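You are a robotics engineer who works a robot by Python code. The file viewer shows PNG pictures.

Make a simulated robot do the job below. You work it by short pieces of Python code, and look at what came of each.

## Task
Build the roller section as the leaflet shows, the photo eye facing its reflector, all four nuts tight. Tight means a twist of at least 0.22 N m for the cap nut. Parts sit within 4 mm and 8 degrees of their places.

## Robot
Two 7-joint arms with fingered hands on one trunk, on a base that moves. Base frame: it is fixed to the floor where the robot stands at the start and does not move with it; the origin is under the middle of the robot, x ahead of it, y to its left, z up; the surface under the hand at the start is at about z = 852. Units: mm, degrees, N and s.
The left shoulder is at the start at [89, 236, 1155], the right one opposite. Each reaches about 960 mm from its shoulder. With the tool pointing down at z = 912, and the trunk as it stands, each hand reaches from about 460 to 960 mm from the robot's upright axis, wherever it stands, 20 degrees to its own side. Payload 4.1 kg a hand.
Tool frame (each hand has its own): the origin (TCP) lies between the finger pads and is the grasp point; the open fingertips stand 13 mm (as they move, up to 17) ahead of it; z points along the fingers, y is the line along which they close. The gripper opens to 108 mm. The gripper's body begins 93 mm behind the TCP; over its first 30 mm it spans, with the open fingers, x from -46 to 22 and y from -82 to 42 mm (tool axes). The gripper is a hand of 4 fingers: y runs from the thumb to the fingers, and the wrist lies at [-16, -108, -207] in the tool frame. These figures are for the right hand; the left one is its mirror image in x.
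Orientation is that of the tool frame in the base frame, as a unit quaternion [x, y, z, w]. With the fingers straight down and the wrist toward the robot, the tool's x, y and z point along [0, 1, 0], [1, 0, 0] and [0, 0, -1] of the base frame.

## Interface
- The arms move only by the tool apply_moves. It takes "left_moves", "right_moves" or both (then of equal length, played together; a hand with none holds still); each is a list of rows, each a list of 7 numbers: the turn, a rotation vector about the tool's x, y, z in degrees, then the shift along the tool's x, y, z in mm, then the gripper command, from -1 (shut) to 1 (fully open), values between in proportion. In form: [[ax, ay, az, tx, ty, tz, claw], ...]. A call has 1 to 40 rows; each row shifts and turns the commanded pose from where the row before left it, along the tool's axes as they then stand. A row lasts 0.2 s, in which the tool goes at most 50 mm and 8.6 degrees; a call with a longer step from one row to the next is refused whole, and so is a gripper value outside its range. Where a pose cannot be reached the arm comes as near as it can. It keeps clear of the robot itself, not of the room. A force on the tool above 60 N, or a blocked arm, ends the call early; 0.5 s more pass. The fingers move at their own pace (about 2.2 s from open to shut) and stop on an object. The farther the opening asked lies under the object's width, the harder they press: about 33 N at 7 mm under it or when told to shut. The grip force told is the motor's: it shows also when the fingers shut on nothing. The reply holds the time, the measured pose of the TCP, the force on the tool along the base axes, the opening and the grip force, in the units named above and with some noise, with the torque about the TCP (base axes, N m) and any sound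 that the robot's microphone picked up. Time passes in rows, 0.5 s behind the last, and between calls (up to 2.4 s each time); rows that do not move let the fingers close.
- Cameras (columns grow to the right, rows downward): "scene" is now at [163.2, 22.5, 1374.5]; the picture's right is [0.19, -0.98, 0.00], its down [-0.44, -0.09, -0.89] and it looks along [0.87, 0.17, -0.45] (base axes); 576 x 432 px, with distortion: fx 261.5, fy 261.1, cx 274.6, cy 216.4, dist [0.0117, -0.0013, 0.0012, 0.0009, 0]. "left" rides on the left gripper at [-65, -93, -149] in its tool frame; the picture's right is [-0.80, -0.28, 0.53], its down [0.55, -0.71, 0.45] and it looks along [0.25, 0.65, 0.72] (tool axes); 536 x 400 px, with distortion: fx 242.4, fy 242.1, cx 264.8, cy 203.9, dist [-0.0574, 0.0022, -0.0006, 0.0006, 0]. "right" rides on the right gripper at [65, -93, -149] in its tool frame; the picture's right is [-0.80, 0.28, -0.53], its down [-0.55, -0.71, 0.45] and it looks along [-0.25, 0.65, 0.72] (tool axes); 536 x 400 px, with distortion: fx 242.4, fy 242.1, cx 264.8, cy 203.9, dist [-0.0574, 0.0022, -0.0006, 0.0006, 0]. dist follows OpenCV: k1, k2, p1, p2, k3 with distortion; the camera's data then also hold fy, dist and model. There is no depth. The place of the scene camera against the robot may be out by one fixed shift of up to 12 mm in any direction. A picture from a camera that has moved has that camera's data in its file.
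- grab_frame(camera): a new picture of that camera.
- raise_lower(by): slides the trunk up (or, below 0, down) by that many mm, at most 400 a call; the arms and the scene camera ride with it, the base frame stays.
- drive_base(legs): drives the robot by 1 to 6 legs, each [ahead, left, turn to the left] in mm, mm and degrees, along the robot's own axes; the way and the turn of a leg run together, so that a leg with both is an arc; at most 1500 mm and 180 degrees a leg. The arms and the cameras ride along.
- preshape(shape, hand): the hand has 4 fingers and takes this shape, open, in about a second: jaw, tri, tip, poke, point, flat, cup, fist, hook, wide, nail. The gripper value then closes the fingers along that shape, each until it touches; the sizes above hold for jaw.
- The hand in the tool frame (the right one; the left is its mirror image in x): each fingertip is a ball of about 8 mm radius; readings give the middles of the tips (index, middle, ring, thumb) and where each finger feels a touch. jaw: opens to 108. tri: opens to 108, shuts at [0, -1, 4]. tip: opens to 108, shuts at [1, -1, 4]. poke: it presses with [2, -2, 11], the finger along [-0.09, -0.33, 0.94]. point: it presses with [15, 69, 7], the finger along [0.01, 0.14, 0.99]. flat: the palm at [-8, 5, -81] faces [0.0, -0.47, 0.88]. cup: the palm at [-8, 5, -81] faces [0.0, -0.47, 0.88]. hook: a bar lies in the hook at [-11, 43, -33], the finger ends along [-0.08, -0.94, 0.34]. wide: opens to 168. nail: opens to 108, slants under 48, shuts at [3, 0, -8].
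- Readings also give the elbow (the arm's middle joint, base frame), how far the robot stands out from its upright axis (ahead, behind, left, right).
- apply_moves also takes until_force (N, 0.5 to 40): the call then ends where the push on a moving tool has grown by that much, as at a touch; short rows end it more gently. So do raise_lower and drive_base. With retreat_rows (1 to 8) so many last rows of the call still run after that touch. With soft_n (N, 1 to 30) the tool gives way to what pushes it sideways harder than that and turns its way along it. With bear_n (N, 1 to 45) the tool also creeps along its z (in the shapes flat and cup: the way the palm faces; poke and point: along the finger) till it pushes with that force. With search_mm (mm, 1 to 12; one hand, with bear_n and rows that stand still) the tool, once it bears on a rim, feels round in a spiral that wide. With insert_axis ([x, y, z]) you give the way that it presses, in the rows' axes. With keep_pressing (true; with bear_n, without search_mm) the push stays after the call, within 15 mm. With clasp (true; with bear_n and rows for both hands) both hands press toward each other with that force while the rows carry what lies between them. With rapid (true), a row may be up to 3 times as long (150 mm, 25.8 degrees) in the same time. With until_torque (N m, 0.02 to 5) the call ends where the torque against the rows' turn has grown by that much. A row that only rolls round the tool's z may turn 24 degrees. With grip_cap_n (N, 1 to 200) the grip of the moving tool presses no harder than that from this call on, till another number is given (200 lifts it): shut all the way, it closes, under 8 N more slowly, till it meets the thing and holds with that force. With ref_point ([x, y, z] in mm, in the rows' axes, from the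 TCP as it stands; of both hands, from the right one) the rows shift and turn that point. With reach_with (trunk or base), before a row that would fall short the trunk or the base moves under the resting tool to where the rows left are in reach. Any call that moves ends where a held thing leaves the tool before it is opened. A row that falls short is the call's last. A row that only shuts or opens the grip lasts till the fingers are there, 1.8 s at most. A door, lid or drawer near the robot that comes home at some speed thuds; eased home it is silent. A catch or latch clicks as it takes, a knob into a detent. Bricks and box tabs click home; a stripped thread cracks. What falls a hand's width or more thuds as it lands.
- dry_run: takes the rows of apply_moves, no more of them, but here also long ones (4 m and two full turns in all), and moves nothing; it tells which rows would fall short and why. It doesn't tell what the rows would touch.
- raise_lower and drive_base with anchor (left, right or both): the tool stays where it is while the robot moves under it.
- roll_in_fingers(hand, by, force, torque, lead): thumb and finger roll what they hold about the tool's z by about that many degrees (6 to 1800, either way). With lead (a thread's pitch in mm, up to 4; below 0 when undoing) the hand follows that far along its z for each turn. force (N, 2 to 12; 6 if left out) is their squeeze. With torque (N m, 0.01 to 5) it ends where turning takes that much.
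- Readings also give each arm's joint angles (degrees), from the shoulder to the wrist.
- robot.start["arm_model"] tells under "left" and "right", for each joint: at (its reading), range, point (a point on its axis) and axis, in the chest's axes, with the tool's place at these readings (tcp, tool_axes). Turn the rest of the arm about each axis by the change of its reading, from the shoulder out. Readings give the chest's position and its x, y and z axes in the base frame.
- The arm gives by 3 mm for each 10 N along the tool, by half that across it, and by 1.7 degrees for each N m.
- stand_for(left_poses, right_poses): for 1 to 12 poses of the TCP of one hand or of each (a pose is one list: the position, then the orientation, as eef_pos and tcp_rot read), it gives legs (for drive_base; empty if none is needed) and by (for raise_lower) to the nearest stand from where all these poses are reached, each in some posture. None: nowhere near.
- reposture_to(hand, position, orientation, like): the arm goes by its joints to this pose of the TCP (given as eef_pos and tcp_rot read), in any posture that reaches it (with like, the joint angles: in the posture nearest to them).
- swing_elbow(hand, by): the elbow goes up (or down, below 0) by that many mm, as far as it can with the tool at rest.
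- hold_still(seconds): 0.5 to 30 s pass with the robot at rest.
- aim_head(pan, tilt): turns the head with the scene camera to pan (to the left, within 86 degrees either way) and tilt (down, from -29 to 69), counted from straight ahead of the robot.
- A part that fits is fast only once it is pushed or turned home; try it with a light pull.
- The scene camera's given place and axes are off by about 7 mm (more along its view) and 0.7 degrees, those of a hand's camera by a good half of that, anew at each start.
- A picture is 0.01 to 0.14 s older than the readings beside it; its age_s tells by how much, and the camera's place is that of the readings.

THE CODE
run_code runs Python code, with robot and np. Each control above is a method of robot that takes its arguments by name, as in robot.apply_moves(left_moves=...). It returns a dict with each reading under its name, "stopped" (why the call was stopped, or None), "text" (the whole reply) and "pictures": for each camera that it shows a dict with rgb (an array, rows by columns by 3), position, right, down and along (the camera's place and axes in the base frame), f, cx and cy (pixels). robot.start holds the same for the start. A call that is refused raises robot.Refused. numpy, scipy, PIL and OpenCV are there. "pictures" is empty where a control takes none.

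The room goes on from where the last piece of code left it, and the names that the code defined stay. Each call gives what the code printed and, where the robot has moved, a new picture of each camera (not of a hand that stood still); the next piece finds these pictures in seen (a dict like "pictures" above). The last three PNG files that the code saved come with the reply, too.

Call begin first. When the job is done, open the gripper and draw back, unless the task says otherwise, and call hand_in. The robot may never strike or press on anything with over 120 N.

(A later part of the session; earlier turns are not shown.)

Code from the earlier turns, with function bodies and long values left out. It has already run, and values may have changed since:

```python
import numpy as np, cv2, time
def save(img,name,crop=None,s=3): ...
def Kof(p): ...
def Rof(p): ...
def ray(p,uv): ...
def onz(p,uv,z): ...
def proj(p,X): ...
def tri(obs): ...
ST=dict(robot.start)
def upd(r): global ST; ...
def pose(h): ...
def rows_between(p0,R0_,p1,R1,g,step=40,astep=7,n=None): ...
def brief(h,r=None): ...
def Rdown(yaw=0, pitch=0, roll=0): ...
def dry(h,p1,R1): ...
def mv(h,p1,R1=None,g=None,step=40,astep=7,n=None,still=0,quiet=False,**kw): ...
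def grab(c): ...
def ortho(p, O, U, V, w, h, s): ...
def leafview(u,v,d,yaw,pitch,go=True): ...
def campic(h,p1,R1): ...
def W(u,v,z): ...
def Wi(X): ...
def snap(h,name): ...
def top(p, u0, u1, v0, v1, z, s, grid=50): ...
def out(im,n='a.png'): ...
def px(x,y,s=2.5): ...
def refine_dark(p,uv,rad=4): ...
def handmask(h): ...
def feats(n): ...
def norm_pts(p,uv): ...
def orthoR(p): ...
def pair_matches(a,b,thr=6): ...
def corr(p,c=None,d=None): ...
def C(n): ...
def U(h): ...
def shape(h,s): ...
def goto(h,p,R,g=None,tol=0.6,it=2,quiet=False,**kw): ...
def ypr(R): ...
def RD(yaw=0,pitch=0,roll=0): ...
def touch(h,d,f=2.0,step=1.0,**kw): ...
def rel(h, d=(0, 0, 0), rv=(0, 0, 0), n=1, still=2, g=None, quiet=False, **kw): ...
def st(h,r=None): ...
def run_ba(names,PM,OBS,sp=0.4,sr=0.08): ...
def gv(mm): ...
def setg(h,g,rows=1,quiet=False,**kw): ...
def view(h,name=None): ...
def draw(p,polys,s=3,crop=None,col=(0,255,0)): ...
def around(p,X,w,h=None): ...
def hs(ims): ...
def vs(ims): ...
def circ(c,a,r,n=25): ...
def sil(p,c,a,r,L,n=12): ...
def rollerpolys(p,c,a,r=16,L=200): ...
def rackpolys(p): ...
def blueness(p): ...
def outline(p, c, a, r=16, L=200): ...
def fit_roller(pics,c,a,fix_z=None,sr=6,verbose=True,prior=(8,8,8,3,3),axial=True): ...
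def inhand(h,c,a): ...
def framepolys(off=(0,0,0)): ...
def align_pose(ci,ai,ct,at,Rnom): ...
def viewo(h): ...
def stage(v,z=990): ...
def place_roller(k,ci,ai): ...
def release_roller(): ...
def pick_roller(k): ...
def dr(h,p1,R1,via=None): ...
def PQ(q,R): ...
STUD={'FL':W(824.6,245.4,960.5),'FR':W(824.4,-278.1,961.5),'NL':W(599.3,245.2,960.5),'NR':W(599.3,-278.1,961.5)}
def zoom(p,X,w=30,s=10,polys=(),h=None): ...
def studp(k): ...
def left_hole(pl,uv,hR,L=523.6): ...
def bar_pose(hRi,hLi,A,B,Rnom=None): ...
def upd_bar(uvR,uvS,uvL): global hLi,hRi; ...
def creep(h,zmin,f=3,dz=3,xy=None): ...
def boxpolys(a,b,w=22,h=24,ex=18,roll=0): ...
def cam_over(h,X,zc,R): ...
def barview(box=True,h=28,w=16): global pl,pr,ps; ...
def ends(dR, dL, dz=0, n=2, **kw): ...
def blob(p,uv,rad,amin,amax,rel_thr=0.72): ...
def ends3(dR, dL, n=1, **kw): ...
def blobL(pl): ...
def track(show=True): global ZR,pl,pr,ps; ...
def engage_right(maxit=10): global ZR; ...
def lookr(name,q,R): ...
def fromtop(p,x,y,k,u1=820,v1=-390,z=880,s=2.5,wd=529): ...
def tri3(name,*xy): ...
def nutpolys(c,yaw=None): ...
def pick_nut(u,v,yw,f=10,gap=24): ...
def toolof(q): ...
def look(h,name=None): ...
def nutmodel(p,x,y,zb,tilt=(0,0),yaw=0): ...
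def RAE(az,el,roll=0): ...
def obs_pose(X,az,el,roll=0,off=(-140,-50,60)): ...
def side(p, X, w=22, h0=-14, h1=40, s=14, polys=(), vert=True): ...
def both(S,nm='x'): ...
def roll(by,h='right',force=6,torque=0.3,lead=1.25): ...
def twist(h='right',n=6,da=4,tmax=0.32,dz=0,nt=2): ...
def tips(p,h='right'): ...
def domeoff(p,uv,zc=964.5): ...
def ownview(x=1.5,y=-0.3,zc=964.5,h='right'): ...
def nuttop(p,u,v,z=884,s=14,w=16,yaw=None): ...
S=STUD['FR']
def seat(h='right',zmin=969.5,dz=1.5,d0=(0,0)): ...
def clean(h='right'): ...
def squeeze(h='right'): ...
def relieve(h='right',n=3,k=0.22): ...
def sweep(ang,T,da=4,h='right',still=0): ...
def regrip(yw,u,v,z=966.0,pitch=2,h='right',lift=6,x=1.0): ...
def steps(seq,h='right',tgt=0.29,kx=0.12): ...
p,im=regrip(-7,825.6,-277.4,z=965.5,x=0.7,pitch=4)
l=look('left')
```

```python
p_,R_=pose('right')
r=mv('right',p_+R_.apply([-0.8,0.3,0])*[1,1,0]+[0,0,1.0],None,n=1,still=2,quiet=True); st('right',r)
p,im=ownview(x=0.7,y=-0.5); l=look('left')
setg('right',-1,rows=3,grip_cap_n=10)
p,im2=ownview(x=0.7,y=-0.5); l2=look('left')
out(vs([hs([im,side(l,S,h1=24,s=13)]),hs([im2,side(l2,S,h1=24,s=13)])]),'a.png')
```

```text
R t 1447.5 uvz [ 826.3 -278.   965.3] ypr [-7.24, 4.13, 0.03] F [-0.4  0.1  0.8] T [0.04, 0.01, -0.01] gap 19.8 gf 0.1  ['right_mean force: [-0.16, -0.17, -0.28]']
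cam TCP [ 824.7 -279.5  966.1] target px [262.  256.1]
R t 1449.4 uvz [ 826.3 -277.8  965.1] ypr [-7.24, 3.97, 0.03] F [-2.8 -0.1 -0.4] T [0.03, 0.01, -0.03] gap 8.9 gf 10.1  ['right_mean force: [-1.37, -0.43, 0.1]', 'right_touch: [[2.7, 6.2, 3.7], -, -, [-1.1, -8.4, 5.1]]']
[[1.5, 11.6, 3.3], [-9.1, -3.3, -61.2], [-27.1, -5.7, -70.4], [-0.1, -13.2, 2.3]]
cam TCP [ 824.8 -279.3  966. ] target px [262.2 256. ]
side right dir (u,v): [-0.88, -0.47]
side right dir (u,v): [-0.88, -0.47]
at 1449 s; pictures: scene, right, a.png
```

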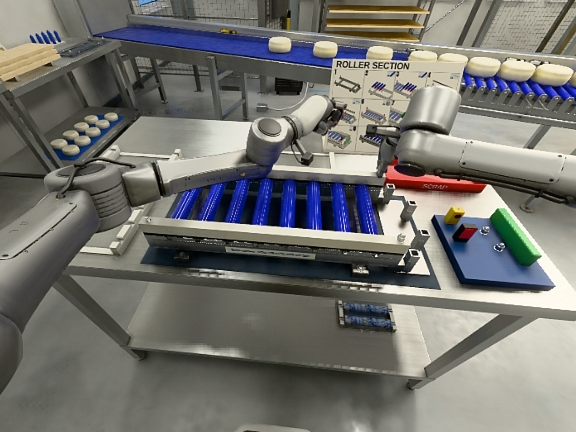

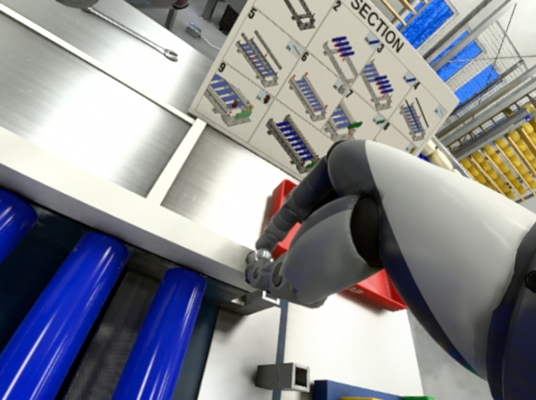

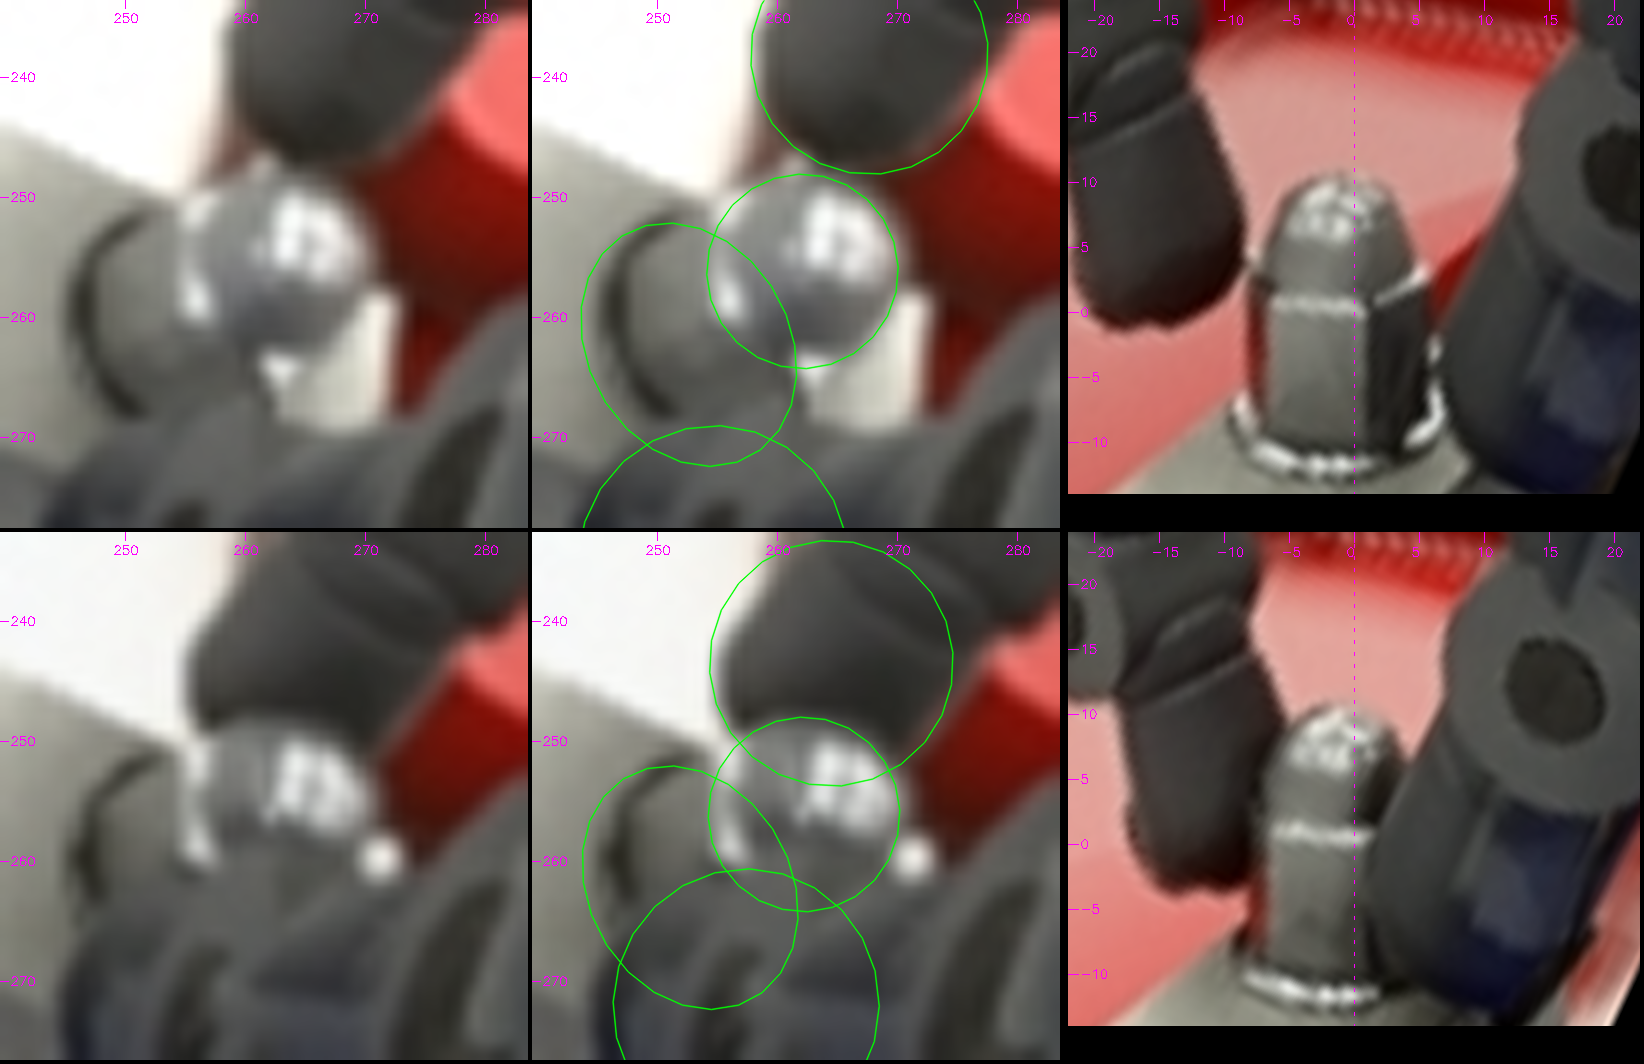

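```python
setg('right',gv(17),rows=1,quiet=True)
rel('right',(-0.3,-0.1,0.6),n=1,still=1,quiet=True)
if squeeze():
    r=sweep(32,0.27)
l=look('left'); p,im=ownview(x=0.7,y=-0.5)
out(hs([im,side(l,S,h1=24,s=13)]),'a.png')
```

```text
R t 1453.4 uvz [ 826.5 -278.6  965.3] ypr [-7.24, 4.13, 0.03] F [-0.9 -0.9 -0.7] T [-0.0, -0.03, 0.01] gap 9.4 gf 10.4  ['right_mean force: [-0.5, -0.39, 0.39]', 'right_touch: [[2.6, 5.8, 4.3], -, -, [-1.4, -6.9, 3.6]]']
[[1.6, 10.6, 4.4], [-9.2, -4.5, -61.1], [-26.6, -5.4, -69.5], [-0.1, -13.3, 2.6]]
R t 1454.9 uvz [ 825.6 -278.8  965.7] ypr [-7.32, 4.13, 0.03] F [-2.5 -0.3  0.5] T [-0.02, 0.01, -0.05] gap 7.1 gf 32.9  ['right_mean force: [-1.91, -0.94, 0.15]', 'right_touch: [[2.1, 6.8, 4.1], -, -, [-0.8, -6.9, 2.7]]']
[[1.6, 10.6, 4.4], [-9.3, -2.9, -62.6], [-27.3, -4.9, -71.2], [0.5, -12.3, 3.2]]
R t 1459.0 uvz [ 825.7 -279.   966.2] ypr [-38.23, 4.01, 0.05] F [-3.8  0.5 -1.9] T [0.02, 0.08, 0.26] gap 7.0 gf 33.4  ['right_touch: [[0.2, 6.1, 2.5], -, -, [1.7, -7.3, 3.0]]']
[[1.8, 9.6, 4.3], [-0.2, -12.4, 2.4]]
cam TCP [ 824.2 -278.3  966.1] target px [262.1 256. ]
side right dir (u,v): [-0.88, -0.47]
at 1459 s; pictures: scene, right, a.png
```

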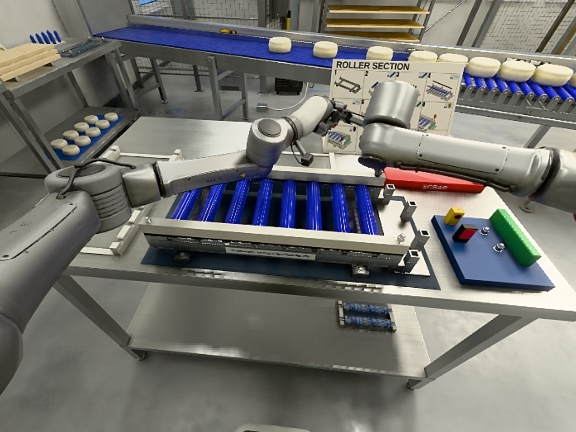

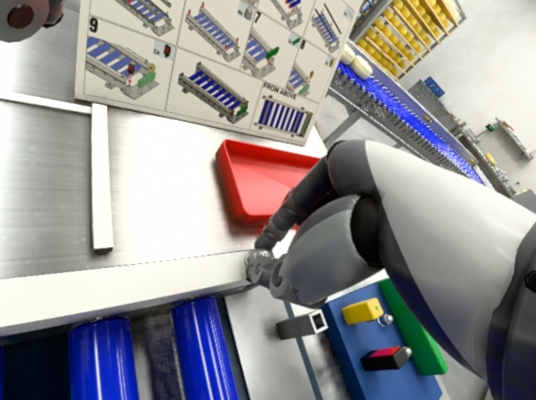

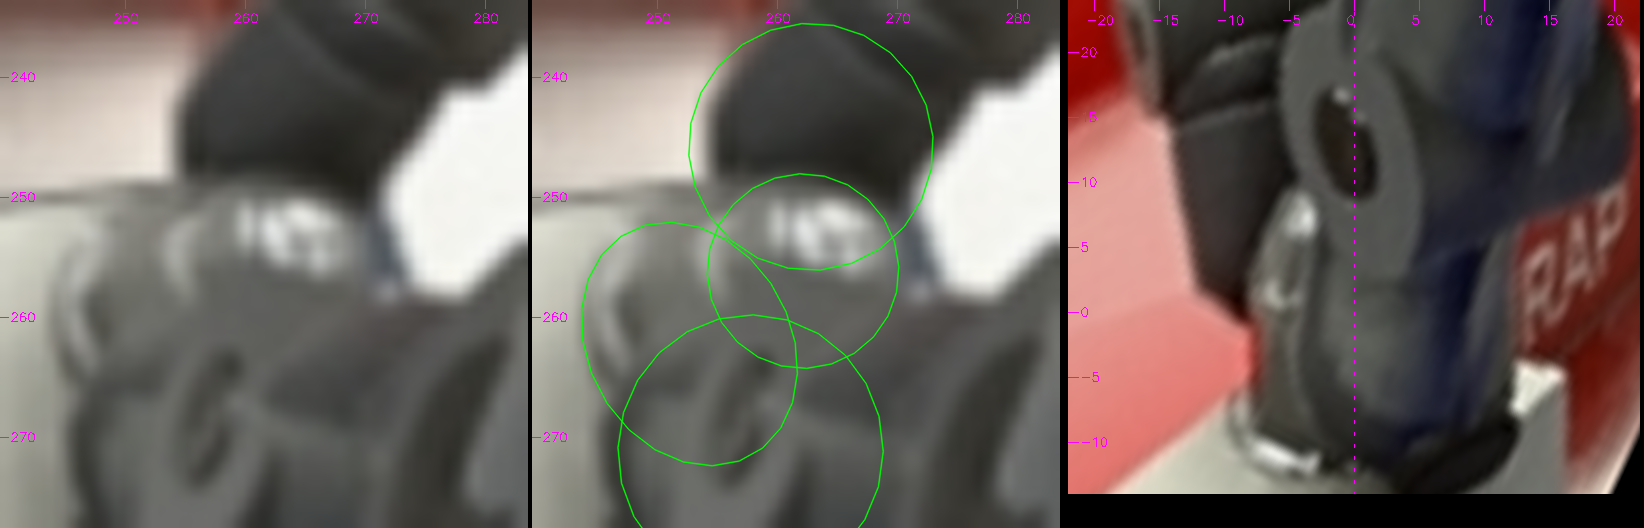

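```python
steps([8,7],tgt=0.30,kx=0.05)
setg('right',gv(21),rows=2,quiet=True)
rel('right',(0,0,8),n=2,still=0,quiet=True)
rel('right',(0,0,0),(0,0,45),n=7,still=1,quiet=True)
l=look('left'); p,im=ownview(x=0.7,y=-0.5)
out(hs([im,side(l,S,h1=24,s=13)]),'a.png')
```

```text
t 1459.9 yaw -46.4 [ 825.5 -279.2  966.2] Ftool [-0.8 -2.1 -0.7] T [0.08, -0.01, -0.28] gf 33.3 [0.3, 6.2, 2.4] [2.2, -8.3, 3.2] 
t 1460.8 yaw -53.4 [ 825.5 -278.3  966.8] Ftool [-2.7 -1.7  1. ] T [0.03, 0.0, -0.3] gf 32.7 [1.5, 6.7, 3.5] [1.6, -8.1, 3.6] 
cam TCP [ 824.3 -279.3  975.1] target px [255.8 260.1]
side right dir (u,v): [-0.88, -0.47]
at 1466 s; pictures: scene, right, a.png
```

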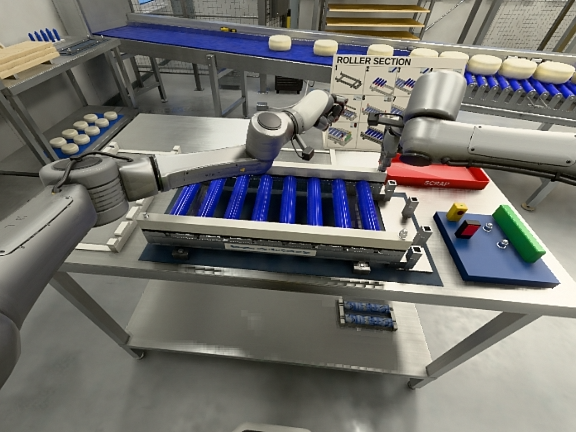

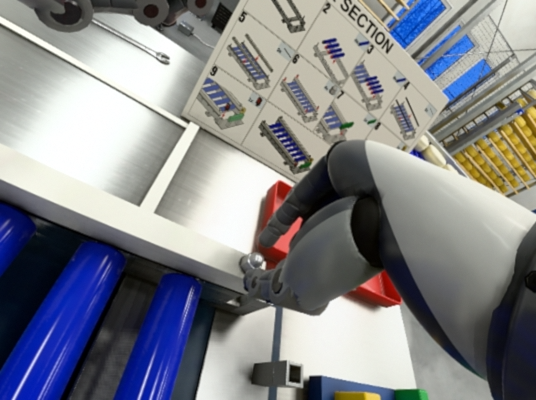

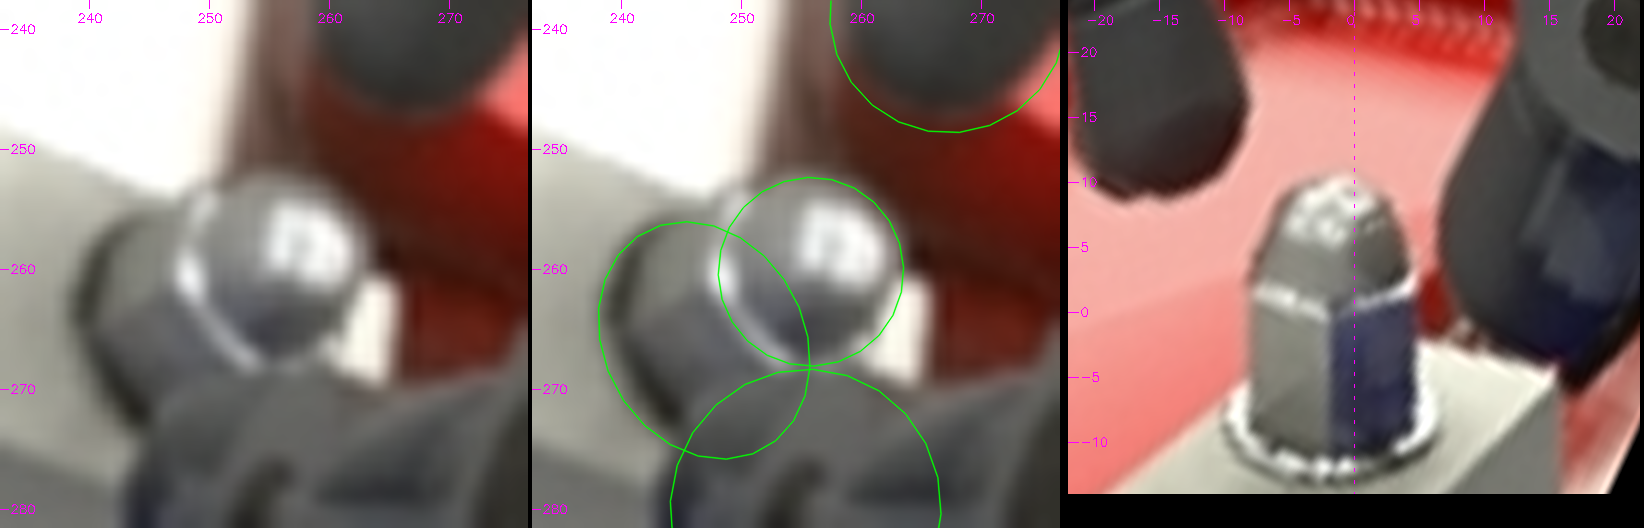

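```python
mv('right',W(825,-279,1030),None,step=15,quiet=True)
mv('left',W(880,-100,1130),None,step=25,quiet=True)
mv('left',W(800,250,1130),RAE(-50,45),step=35,astep=5,quiet=True)
mv('right',W(720,-450,1040),RD(8),step=30,astep=5,quiet=True)
print(Wi(ST['left_elbow']),Wi(ST['right_elbow']))
r=upd(robot.drive_base(legs=[[30,160,0]])); print(r['stopped'],ST['robot x, y, heading'],Wi([*ST['robot x, y, heading'][:2],0]),U('left'),U('right'))
```

```text
[ 345.9  527.7 1150. ] [ 310.5 -650.5 1245.2]
None [110.8, 120.4, 8.9] [127.7 102.3   0. ] [ 829.6  409.1 1131.9] [ 749.2 -291.5 1039.4]
at 1477 s; pictures: scene, right, left
```

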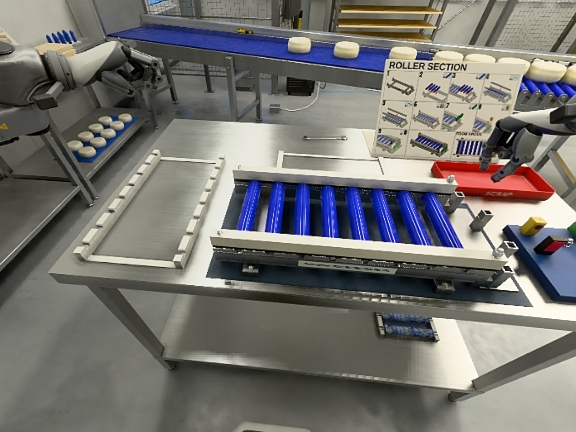

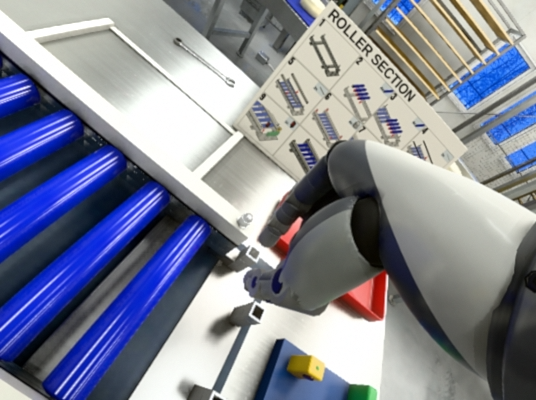

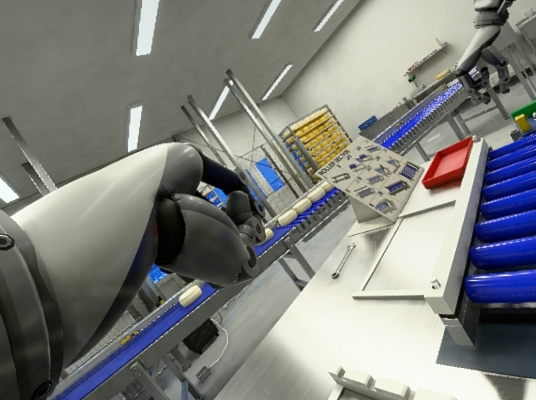

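```python
u,v,yw=717.6,-536.8,6
R=RD(yw); P=W(u,v,0)-R.apply([0.5,-0.5,0])
setg('right',gv(22),rows=1,quiet=True)
mv('right',P+[0,0,1020],R,step=25,still=2,quiet=True)
r=mv('right',P+[0,0,955],R,step=10,astep=3,still=3,quiet=True); st('right',r); print(ST['right_joint angles'],Wi(ST['right_elbow']))
r=mv('right',P+[0,0,910],R,step=4,still=3,until_force=2,quiet=True); st('right',r)
p,im=ownview(x=0.5,y=-0.5,zc=885.5)
out(im,'a.png')
```

```text
R t 1482.1 uvz [ 718.4 -536.8  954.5] ypr [6.09, -0.07, 0.09] F [-0.4 -0.4  0.1] T [0.02, -0.0, -0.02] gap 20.4 gf 0.1  ['right_mean force: [0.41, -0.21, -0.1]']
[58.7, 101.3, -72.2, 94.7, 102.9, -37.2, 0.5] [ 280.9 -502.6 1246.8]
R t 1485.2 uvz [ 718.2 -537.   909.5] ypr [6.09, -0.07, 0.09] F [-0.1  0.4 -0.2] T [-0.01, -0.03, 0.0] gap 20.4 gf 0.0  ['right_mean force: [-0.23, 0.22, 0.01]']
cam TCP [ 716.9 -537.9  910.1] target px [247.4 264.4]
at 1485 s; pictures: scene, right, a.png
```

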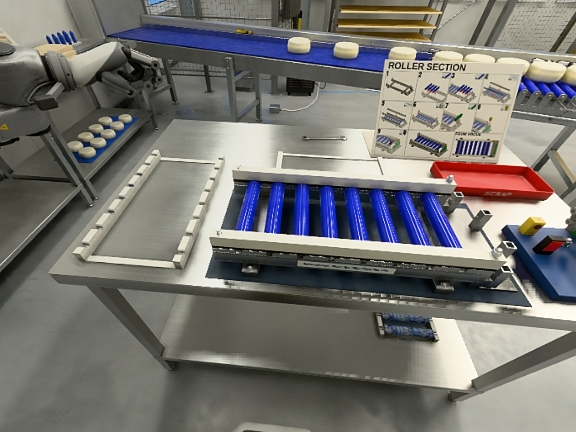

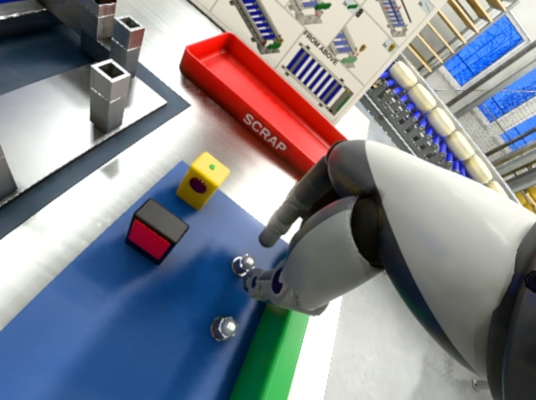

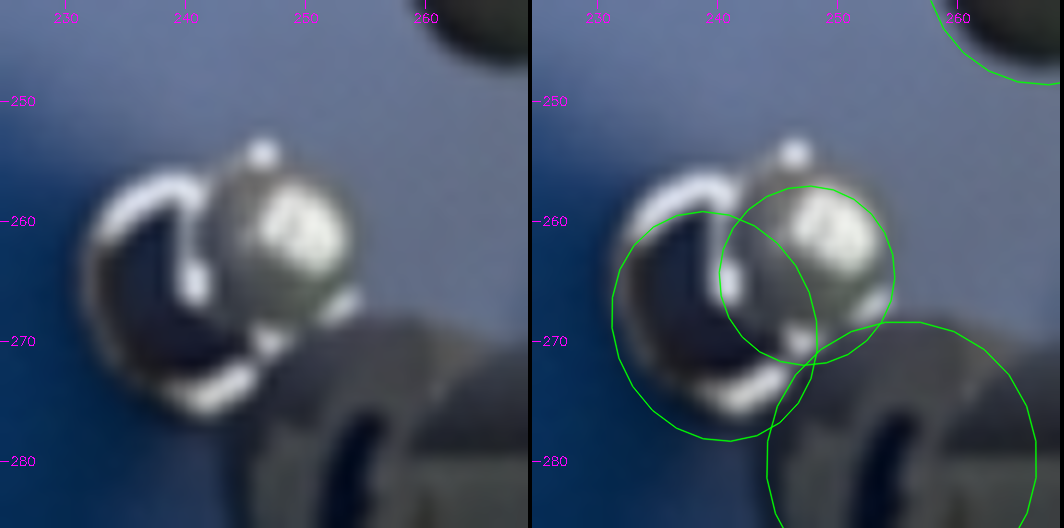

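```python
def relt(h,d,n=1,still=1,quiet=True,**kw):
    # shift along tool x,y (level) and world z (up +)
    p_,R_=pose(h); v=R_.apply([d[0],d[1],0])*[1,1,0]+[0,0,d[2]]
    r=mv(h,p_+v,None,n=n,still=still,quiet=True,**kw)
    if not quiet: st(h,r)
    return r
def pxcorr(dpx,dpy,dist=200,h='right'):
    s=dist/242.; sx=1 if h=='right' else -1
    return np.linalg.solve([[-0.8,0.28*sx],[-0.55*sx,-0.71]],[dpx*s,dpy*s])
relt('right',(0.8,2.4,-2),n=2)
r=relt('right',(0,0,-20.5),n=11,still=2,until_force=2,quiet=False)
p,im=ownview(x=0.5,y=-0.5,zc=885.5)
out(im,'a.png')
```

```text
R t 1488.9 uvz [ 719.8 -535.1  887.7] ypr [6.09, -0.07, 0.09] F [-0.4 -0.6 -0.2] T [0.03, -0.0, 0.0] gap 20.4 gf 0.0  ['right_mean force: [0.35, -0.03, 0.06]']
cam TCP [ 719.8 -536.2  886.7] target px [262.5 256.2]
at 1489 s; pictures: scene, right, a.png
```

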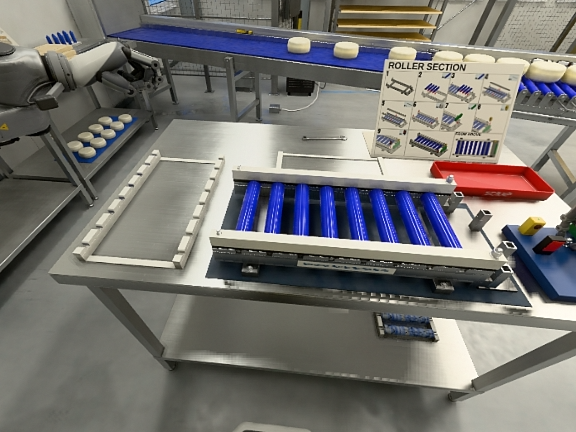

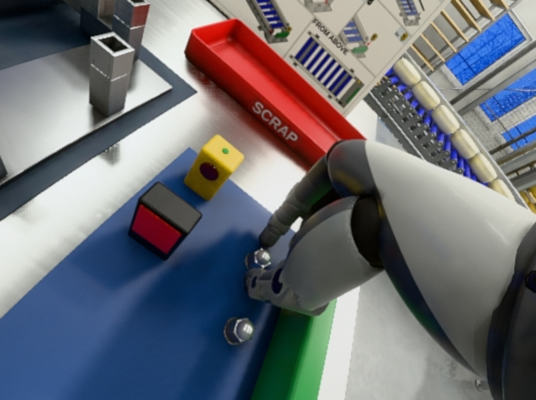

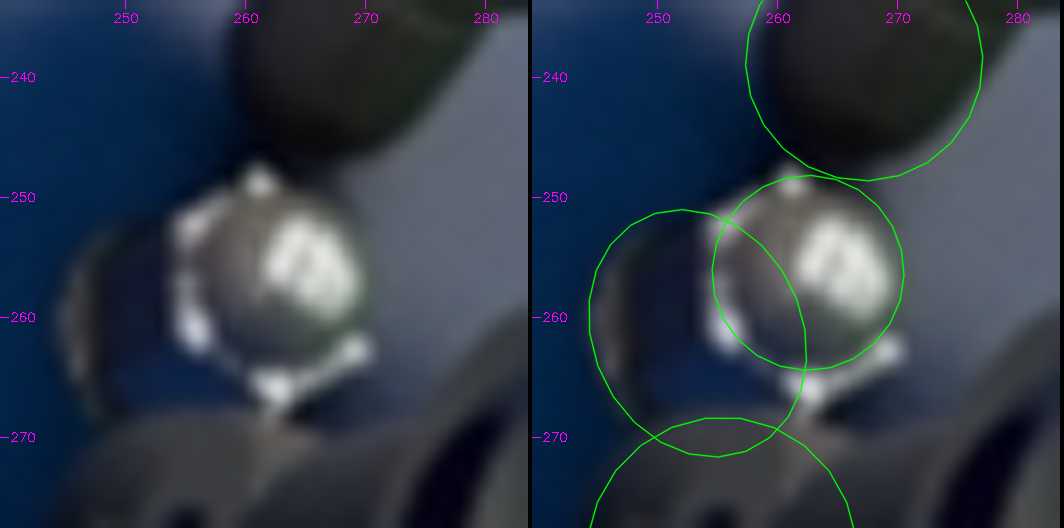

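```python
r=setg('right',-1,rows=5,grip_cap_n=10)
r=rel('right',(0,0,14),n=4,still=1)
mv('right',W(720,-535,1030),None,step=18,quiet=True); st('right')
S=STUD['FL']
PL,RL=obs_pose(S,-40,38); PL=PL+W(0,8,0)
dr('left',PL,RL,via=PL+[0,0,90])
for yw in (-45,20,50): dr('right',W(825,245,966),RD(yw),via=W(780,0,1030))
for yw in (140,180,220): dr('right',W(600,245,966),RD(yw),via=W(650,0,1030))
for yw in (-45,0,45): dr('right',W(600,245,966),RD(yw),via=W(700,0,1030))
```

```text
R t 1491.0 uvz [ 719.8 -535.1  887.7] ypr [6.09, -0.07, 0.09] F [-0.1 -0.1 -0.3] T [-0.0, -0.01, -0.01] gap 9.2 gf 9.8  ['right_mean force: [-0.08, -0.08, 0.05]', 'right_touch: [[0.7, 6.0, 4.1], -, -, [0.2, -6.8, 2.3]]']
[[1.0, 11.5, 4.4], [-9.4, -2.7, -62.8], [-27.3, -4.7, -70.8], [0.3, -13.1, 3.1]]
R t 1492.5 uvz [ 721.7 -536.2  900.3] ypr [6.09, -0.07, 0.09] F [-0.6 -0.5  0.1] T [-0.01, 0.02, 0.01] gap 8.2 gf 9.8  ['right_touch: [[1.2, 5.4, 3.3], -, -, [-0.2, -7.0, 3.6]]']
R t 1494.6 uvz [ 718.4 -533.2 1032.4] ypr [6.09, 0.02, 0.16] F [0.4 0.4 0.2] T [0.02, 0.04, 0.01] gap 8.6 gf 10.2  
left [ 902.   371.3 1036.8] every row is in reach
right [825. 245. 966.] every row is in reach
right [825. 245. 966.] every row is in reach
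right [825. 245. 966.] every row is in reach
right [600. 245. 966.] every row is in reach
right [600. 245. 966.] every row is in reach
right [600. 245. 966.] right hand would fall short: row 19, 20, 21, 22, 23, 24, 25 (row 19: joint 5, 7 at its end (1 is at the shoulder); short by 23.0 mm and 6.0 degrees; another posture of the arm reaches the last pose; with reach_with the robot looks for a place from which the rows are in reach)
right [600. 245. 966.] every row is in reach
right [600. 245. 966.] every row is in reach
right [600. 245. 966.] every row is in reach
at 1495 s; pictures: scene, right
```

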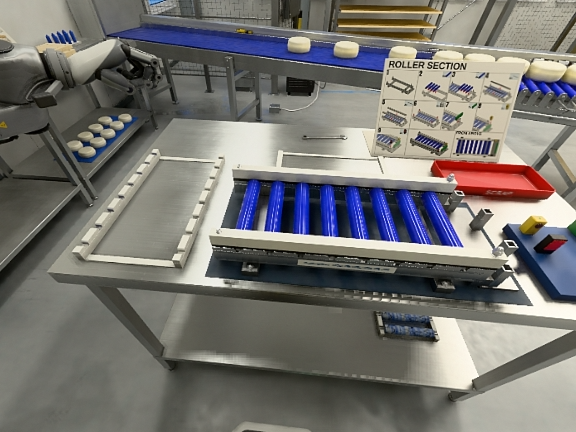

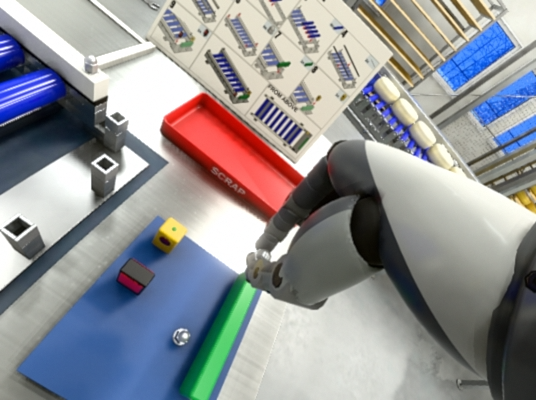

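```python
r=mv('left',PL+[0,0,90],RL,step=25,astep=5,still=1,quiet=True); print(Wi(ST['left_elbow']))
r=mv('left',PL,RL,step=15,still=1,quiet=True); st('left',r); print(Wi(ST['left_elbow']),ST['left_joint angles'])
R=RD(20); PR=W(825.2,245.3,0)-R.apply([0,-0.8,0])
mv('right',W(780,-100,1040),RD(15),step=35,astep=5,quiet=True); print(Wi(ST['right_elbow']))
mv('right',PR+[0,0,1025],R,step=30,astep=4,still=2,quiet=True); print(Wi(ST['right_elbow']))
r=mv('right',PR+[0,0,995],R,step=6,still=3,quiet=True); st('right',r)
print(ST['right_joint angles'],ST["right joints allow a turn about the tool's z of"],Wi(ST['right_elbow']))
l=look('left'); p=look('right'); print(Wi(p['t']))
out(hs([side(l,S,h1=44,s=12),side(p,S,h0=-24,h1=34,s=12)]),'a.png')
```

```text
[ 424.1  656.9 1105. ]
L t 1499.0 uvz [ 901.8  368.6 1036.7] ypr [-39.68, 52.18, -0.37] F [ 0.6 -0.3  0.7] T [-0.0, -0.01, 0.0] gap 0.1 gf 0.1  
[ 421.5  639.8 1032.8] [41.3, 61.5, -41.6, 85.2, -14.6, 14.8, 86.6]
[ 472.1 -414.6 1204.8]
[ 600.6 -121.6 1199. ]
R t 1508.6 uvz [825.1 244.6 993.1] ypr [19.86, -0.04, -0.16] F [-0.4 -0.1  0.2] T [-0.03, 0.03, 0.03] gap 7.9 gf 10.3  ['right_mean force: [0.1, -0.14, -0.39]', 'right_touch: [[1.5, 6.0, 3.6], -, -, [0.1, -6.5, 2.8]]']
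[91.0, 22.3, -74.9, 88.2, 57.8, -73.0, 69.7] [90.0, -90.0] [ 601.8 -127.8 1177.7]
[824.6 243.9 993.9]
side right dir (u,v): [-0.88, -0.47]
side right dir (u,v): [-0.28, -0.96]
at 1509 s; pictures: scene, right, left, a.png
```

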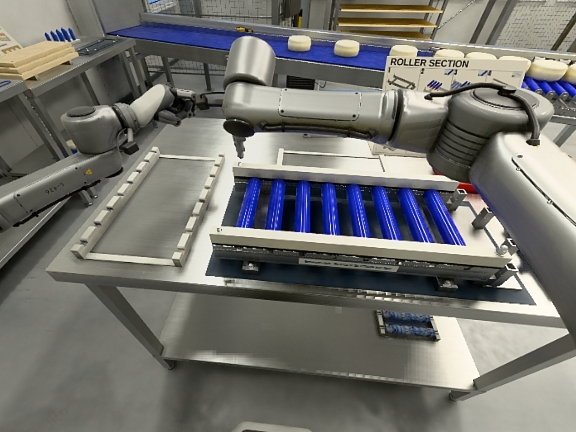

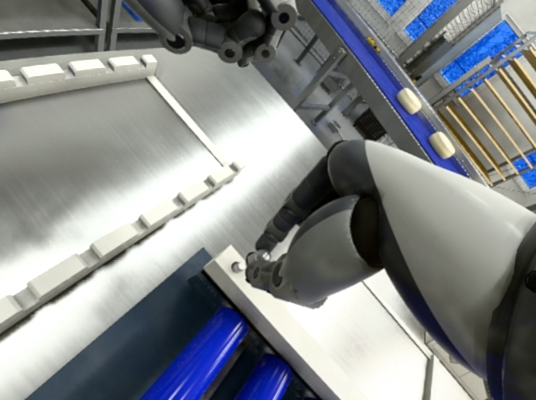

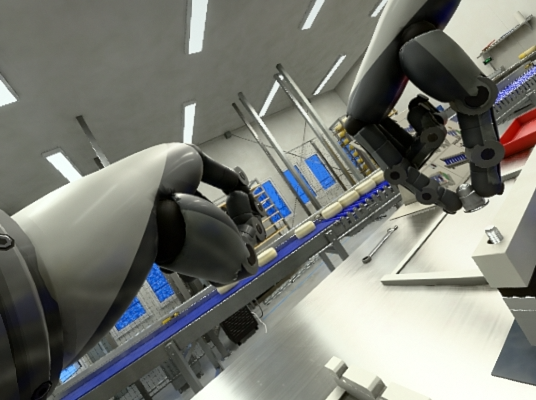

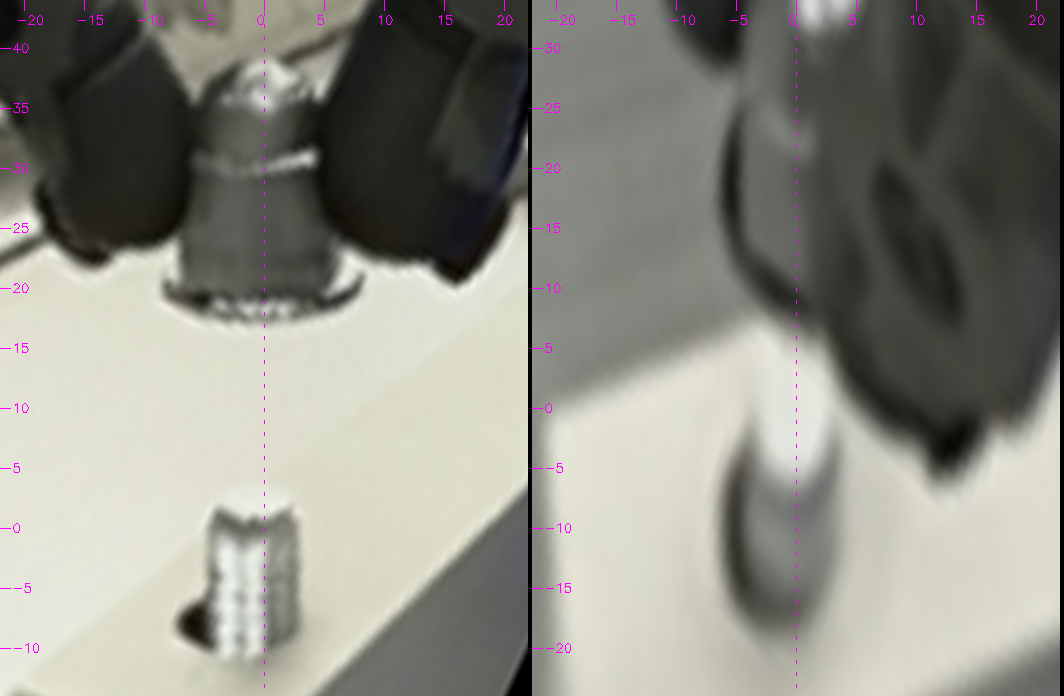

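```python
rel('right',(-0.4,2.2,-3),n=2,still=0,quiet=True)
rel('right',(0,0,-12.5),n=5,still=3)
l=look('left'); p=look('right'); print(Wi(p['t']))
out(hs([side(l,S,h1=34,s=13),side(p,S,h0=-24,h1=24,s=13)]),'a.png')
```

```text
R t 1511.6 uvz [824.9 245.5 978.9] ypr [19.86, -0.04, -0.16] F [-0.5  0.5 -0.1] T [-0.0, -0.01, -0.02] gap 7.9 gf 9.7  ['right_mean force: [0.0, 0.17, -0.1]', 'right_touch: [[1.0, 6.1, 4.6], -, -, [0.1, -7.3, 3.1]]']
[826.  243.9 978.1]
side right dir (u,v): [-0.88, -0.47]
side right dir (u,v): [-0.28, -0.96]
at 1512 s; pictures: scene, right, a.png
```

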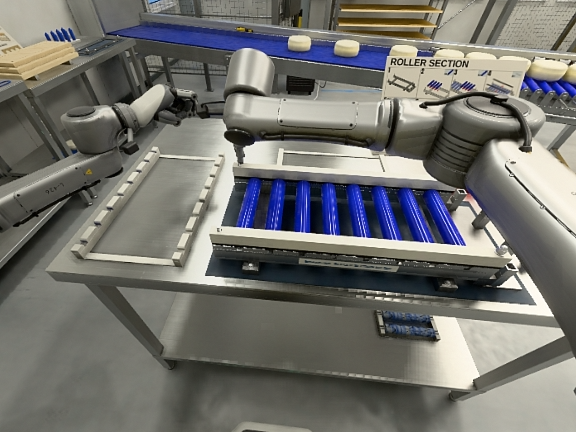

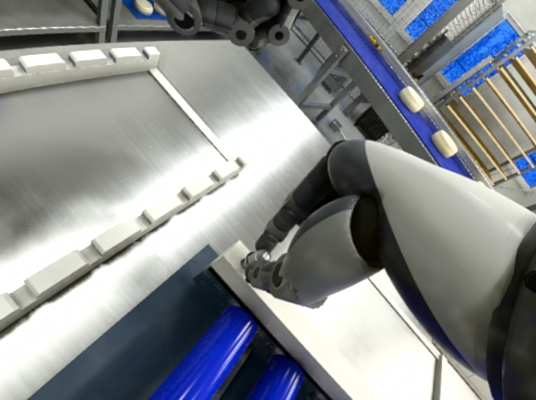

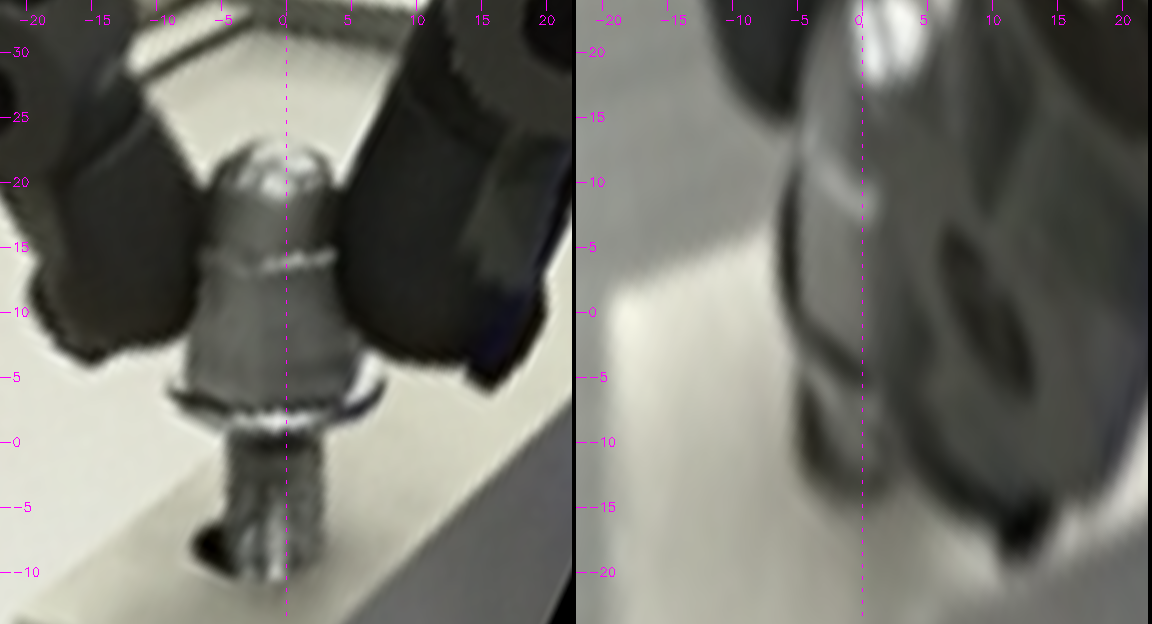

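```python
seat(d0=(-0.2,0.4),zmin=968)
l=look('left'); p=look('right'); print(Wi(p['t']))
out(hs([side(l,S,h1=34,s=13),side(p,S,h0=-24,h1=24,s=13)]),'a.png')
```

```text
[825.9 245.6 978.4] [-0.4 -0.  -0.1] | [826.5 245.5 976.1] [ 0.1 -0.1 -0. ] | [825.8 246.  973.9] [-0.1 -0.2  0.1] | [825.5 245.4 972.4] [-0.2  0.2 -0.3] | [825.4 246.4 972.7] [0.9 1.3 1.2] | [825.6 246.5 971.1] [-0.4 -1.4  4.2] | 
R t 1520.6 uvz [825.6 246.5 971.1] ypr [19.86, 0.12, -0.2] F [-0.1 -0.9  4.4] T [0.02, -0.02, 0.0] gap 9.1 gf 10.2  ['right_mean force: [-0.2, -1.41, 4.23]', 'right_touch: [[0.8, 4.5, 4.8], -, -, [0.0, -7.9, 3.0]]']
[825.  246.2 970.3]
side right dir (u,v): [-0.88, -0.48]
side right dir (u,v): [-0.3, -0.96]
at 1521 s; pictures: scene, right, a.png
```

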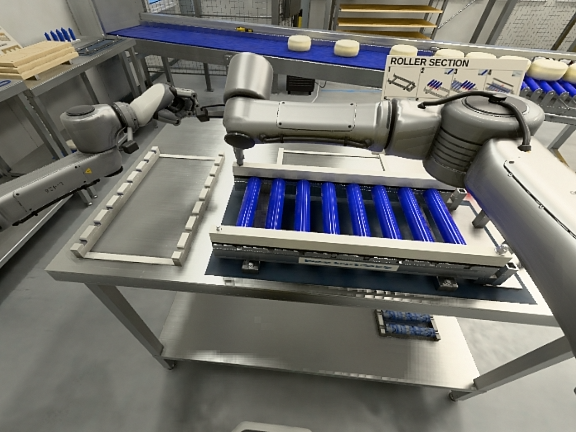

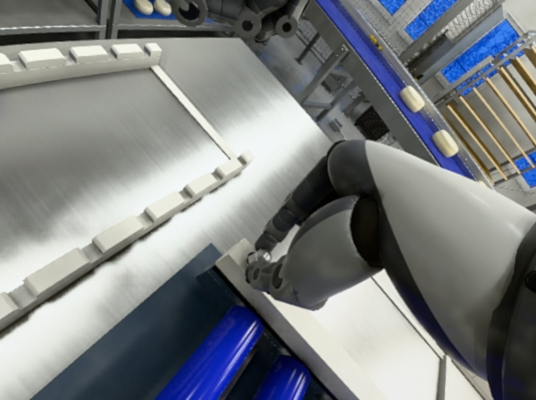

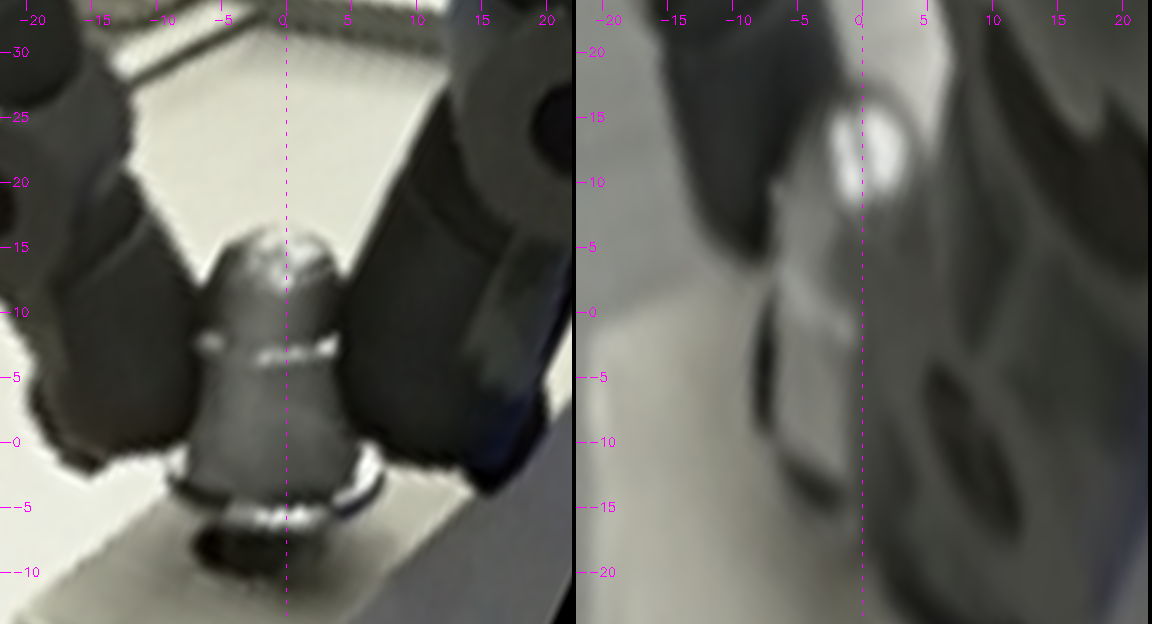

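```python
r=roll(720,force=7,torque=0.08)
l=look('left'); p=look('right'); print(Wi(p['t']))
out(hs([side(l,S,h1=34,s=13),side(p,S,h0=-24,h1=24,s=13)]),'a.png')
```

```text
R t 1585.5 uvz [824.6 246.6 967.6] ypr [-39.97, -0.39, 1.41] F [-0.5 -0.4  0.9] T [0.01, -0.01, 0.0] gap 14.7 gf 0.1  ['fingers rolled: 720.0', 'strokes: 8', 'right_mean force: [0.09, -0.12, 0.04]']
[823.5 245.6 965.9]
side right dir (u,v): [-0.88, -0.47]
side right dir (u,v): [-0.97, -0.26]
at 1586 s; pictures: scene, right, a.png
```

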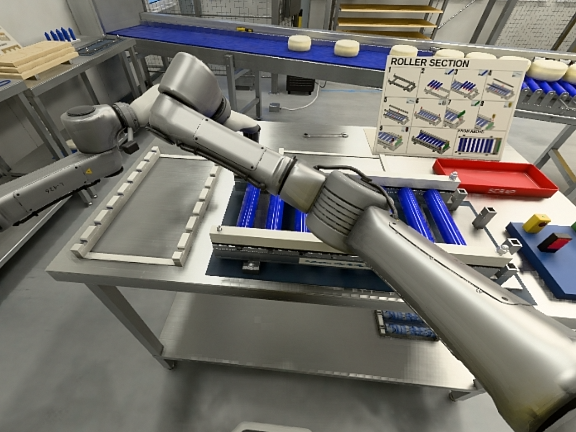

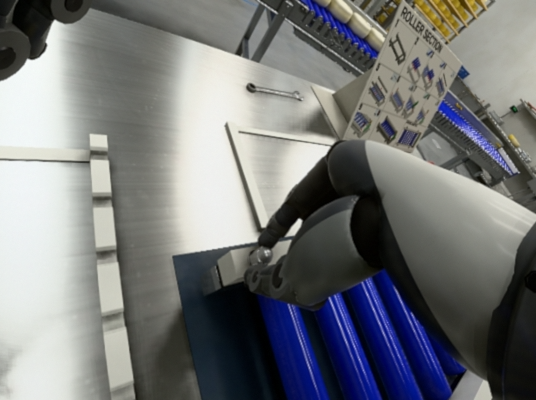

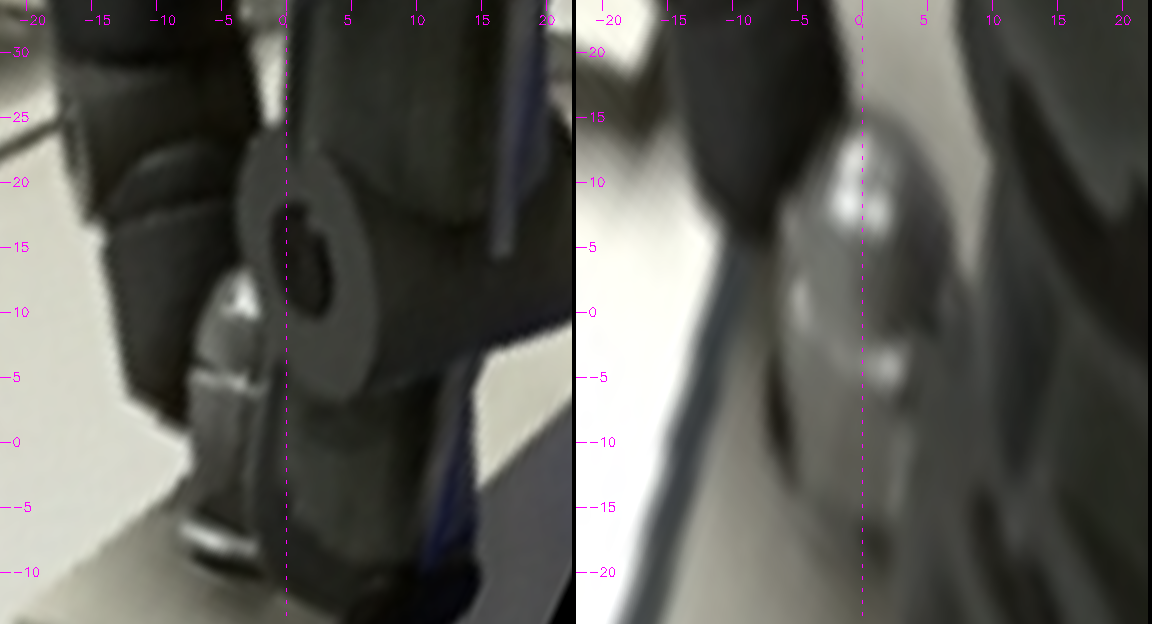

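```python
rel('left',(0,25,0),n=2,still=0,quiet=True)
setg('right',gv(22),rows=1,quiet=True)
rel('right',(0,0,1.5),n=1,still=0,quiet=True)
p_,R_=pose('right')
r=mv('right',p_,RD(20),astep=6,still=2,quiet=True); st('right',r)
l=look('left'); p,im=ownview(x=0.5,y=-0.5,zc=967)
out(hs([im,side(l,S,h1=24,s=13)]),'a.png')
```

```text
R t 1590.6 uvz [825.  247.4 969. ] ypr [20.12, 0.06, -0.1] F [-0.4 -0.5  0. ] T [-0.04, 0.01, 0.02] gap 23.4 gf 0.1  ['right_mean force: [0.14, 0.5, -0.03]']
cam TCP [822.6 245.9 968.2] target px [262.5 256.2]
side right dir (u,v): [-0.9, -0.43]
at 1591 s; pictures: scene, right, left, a.png
```

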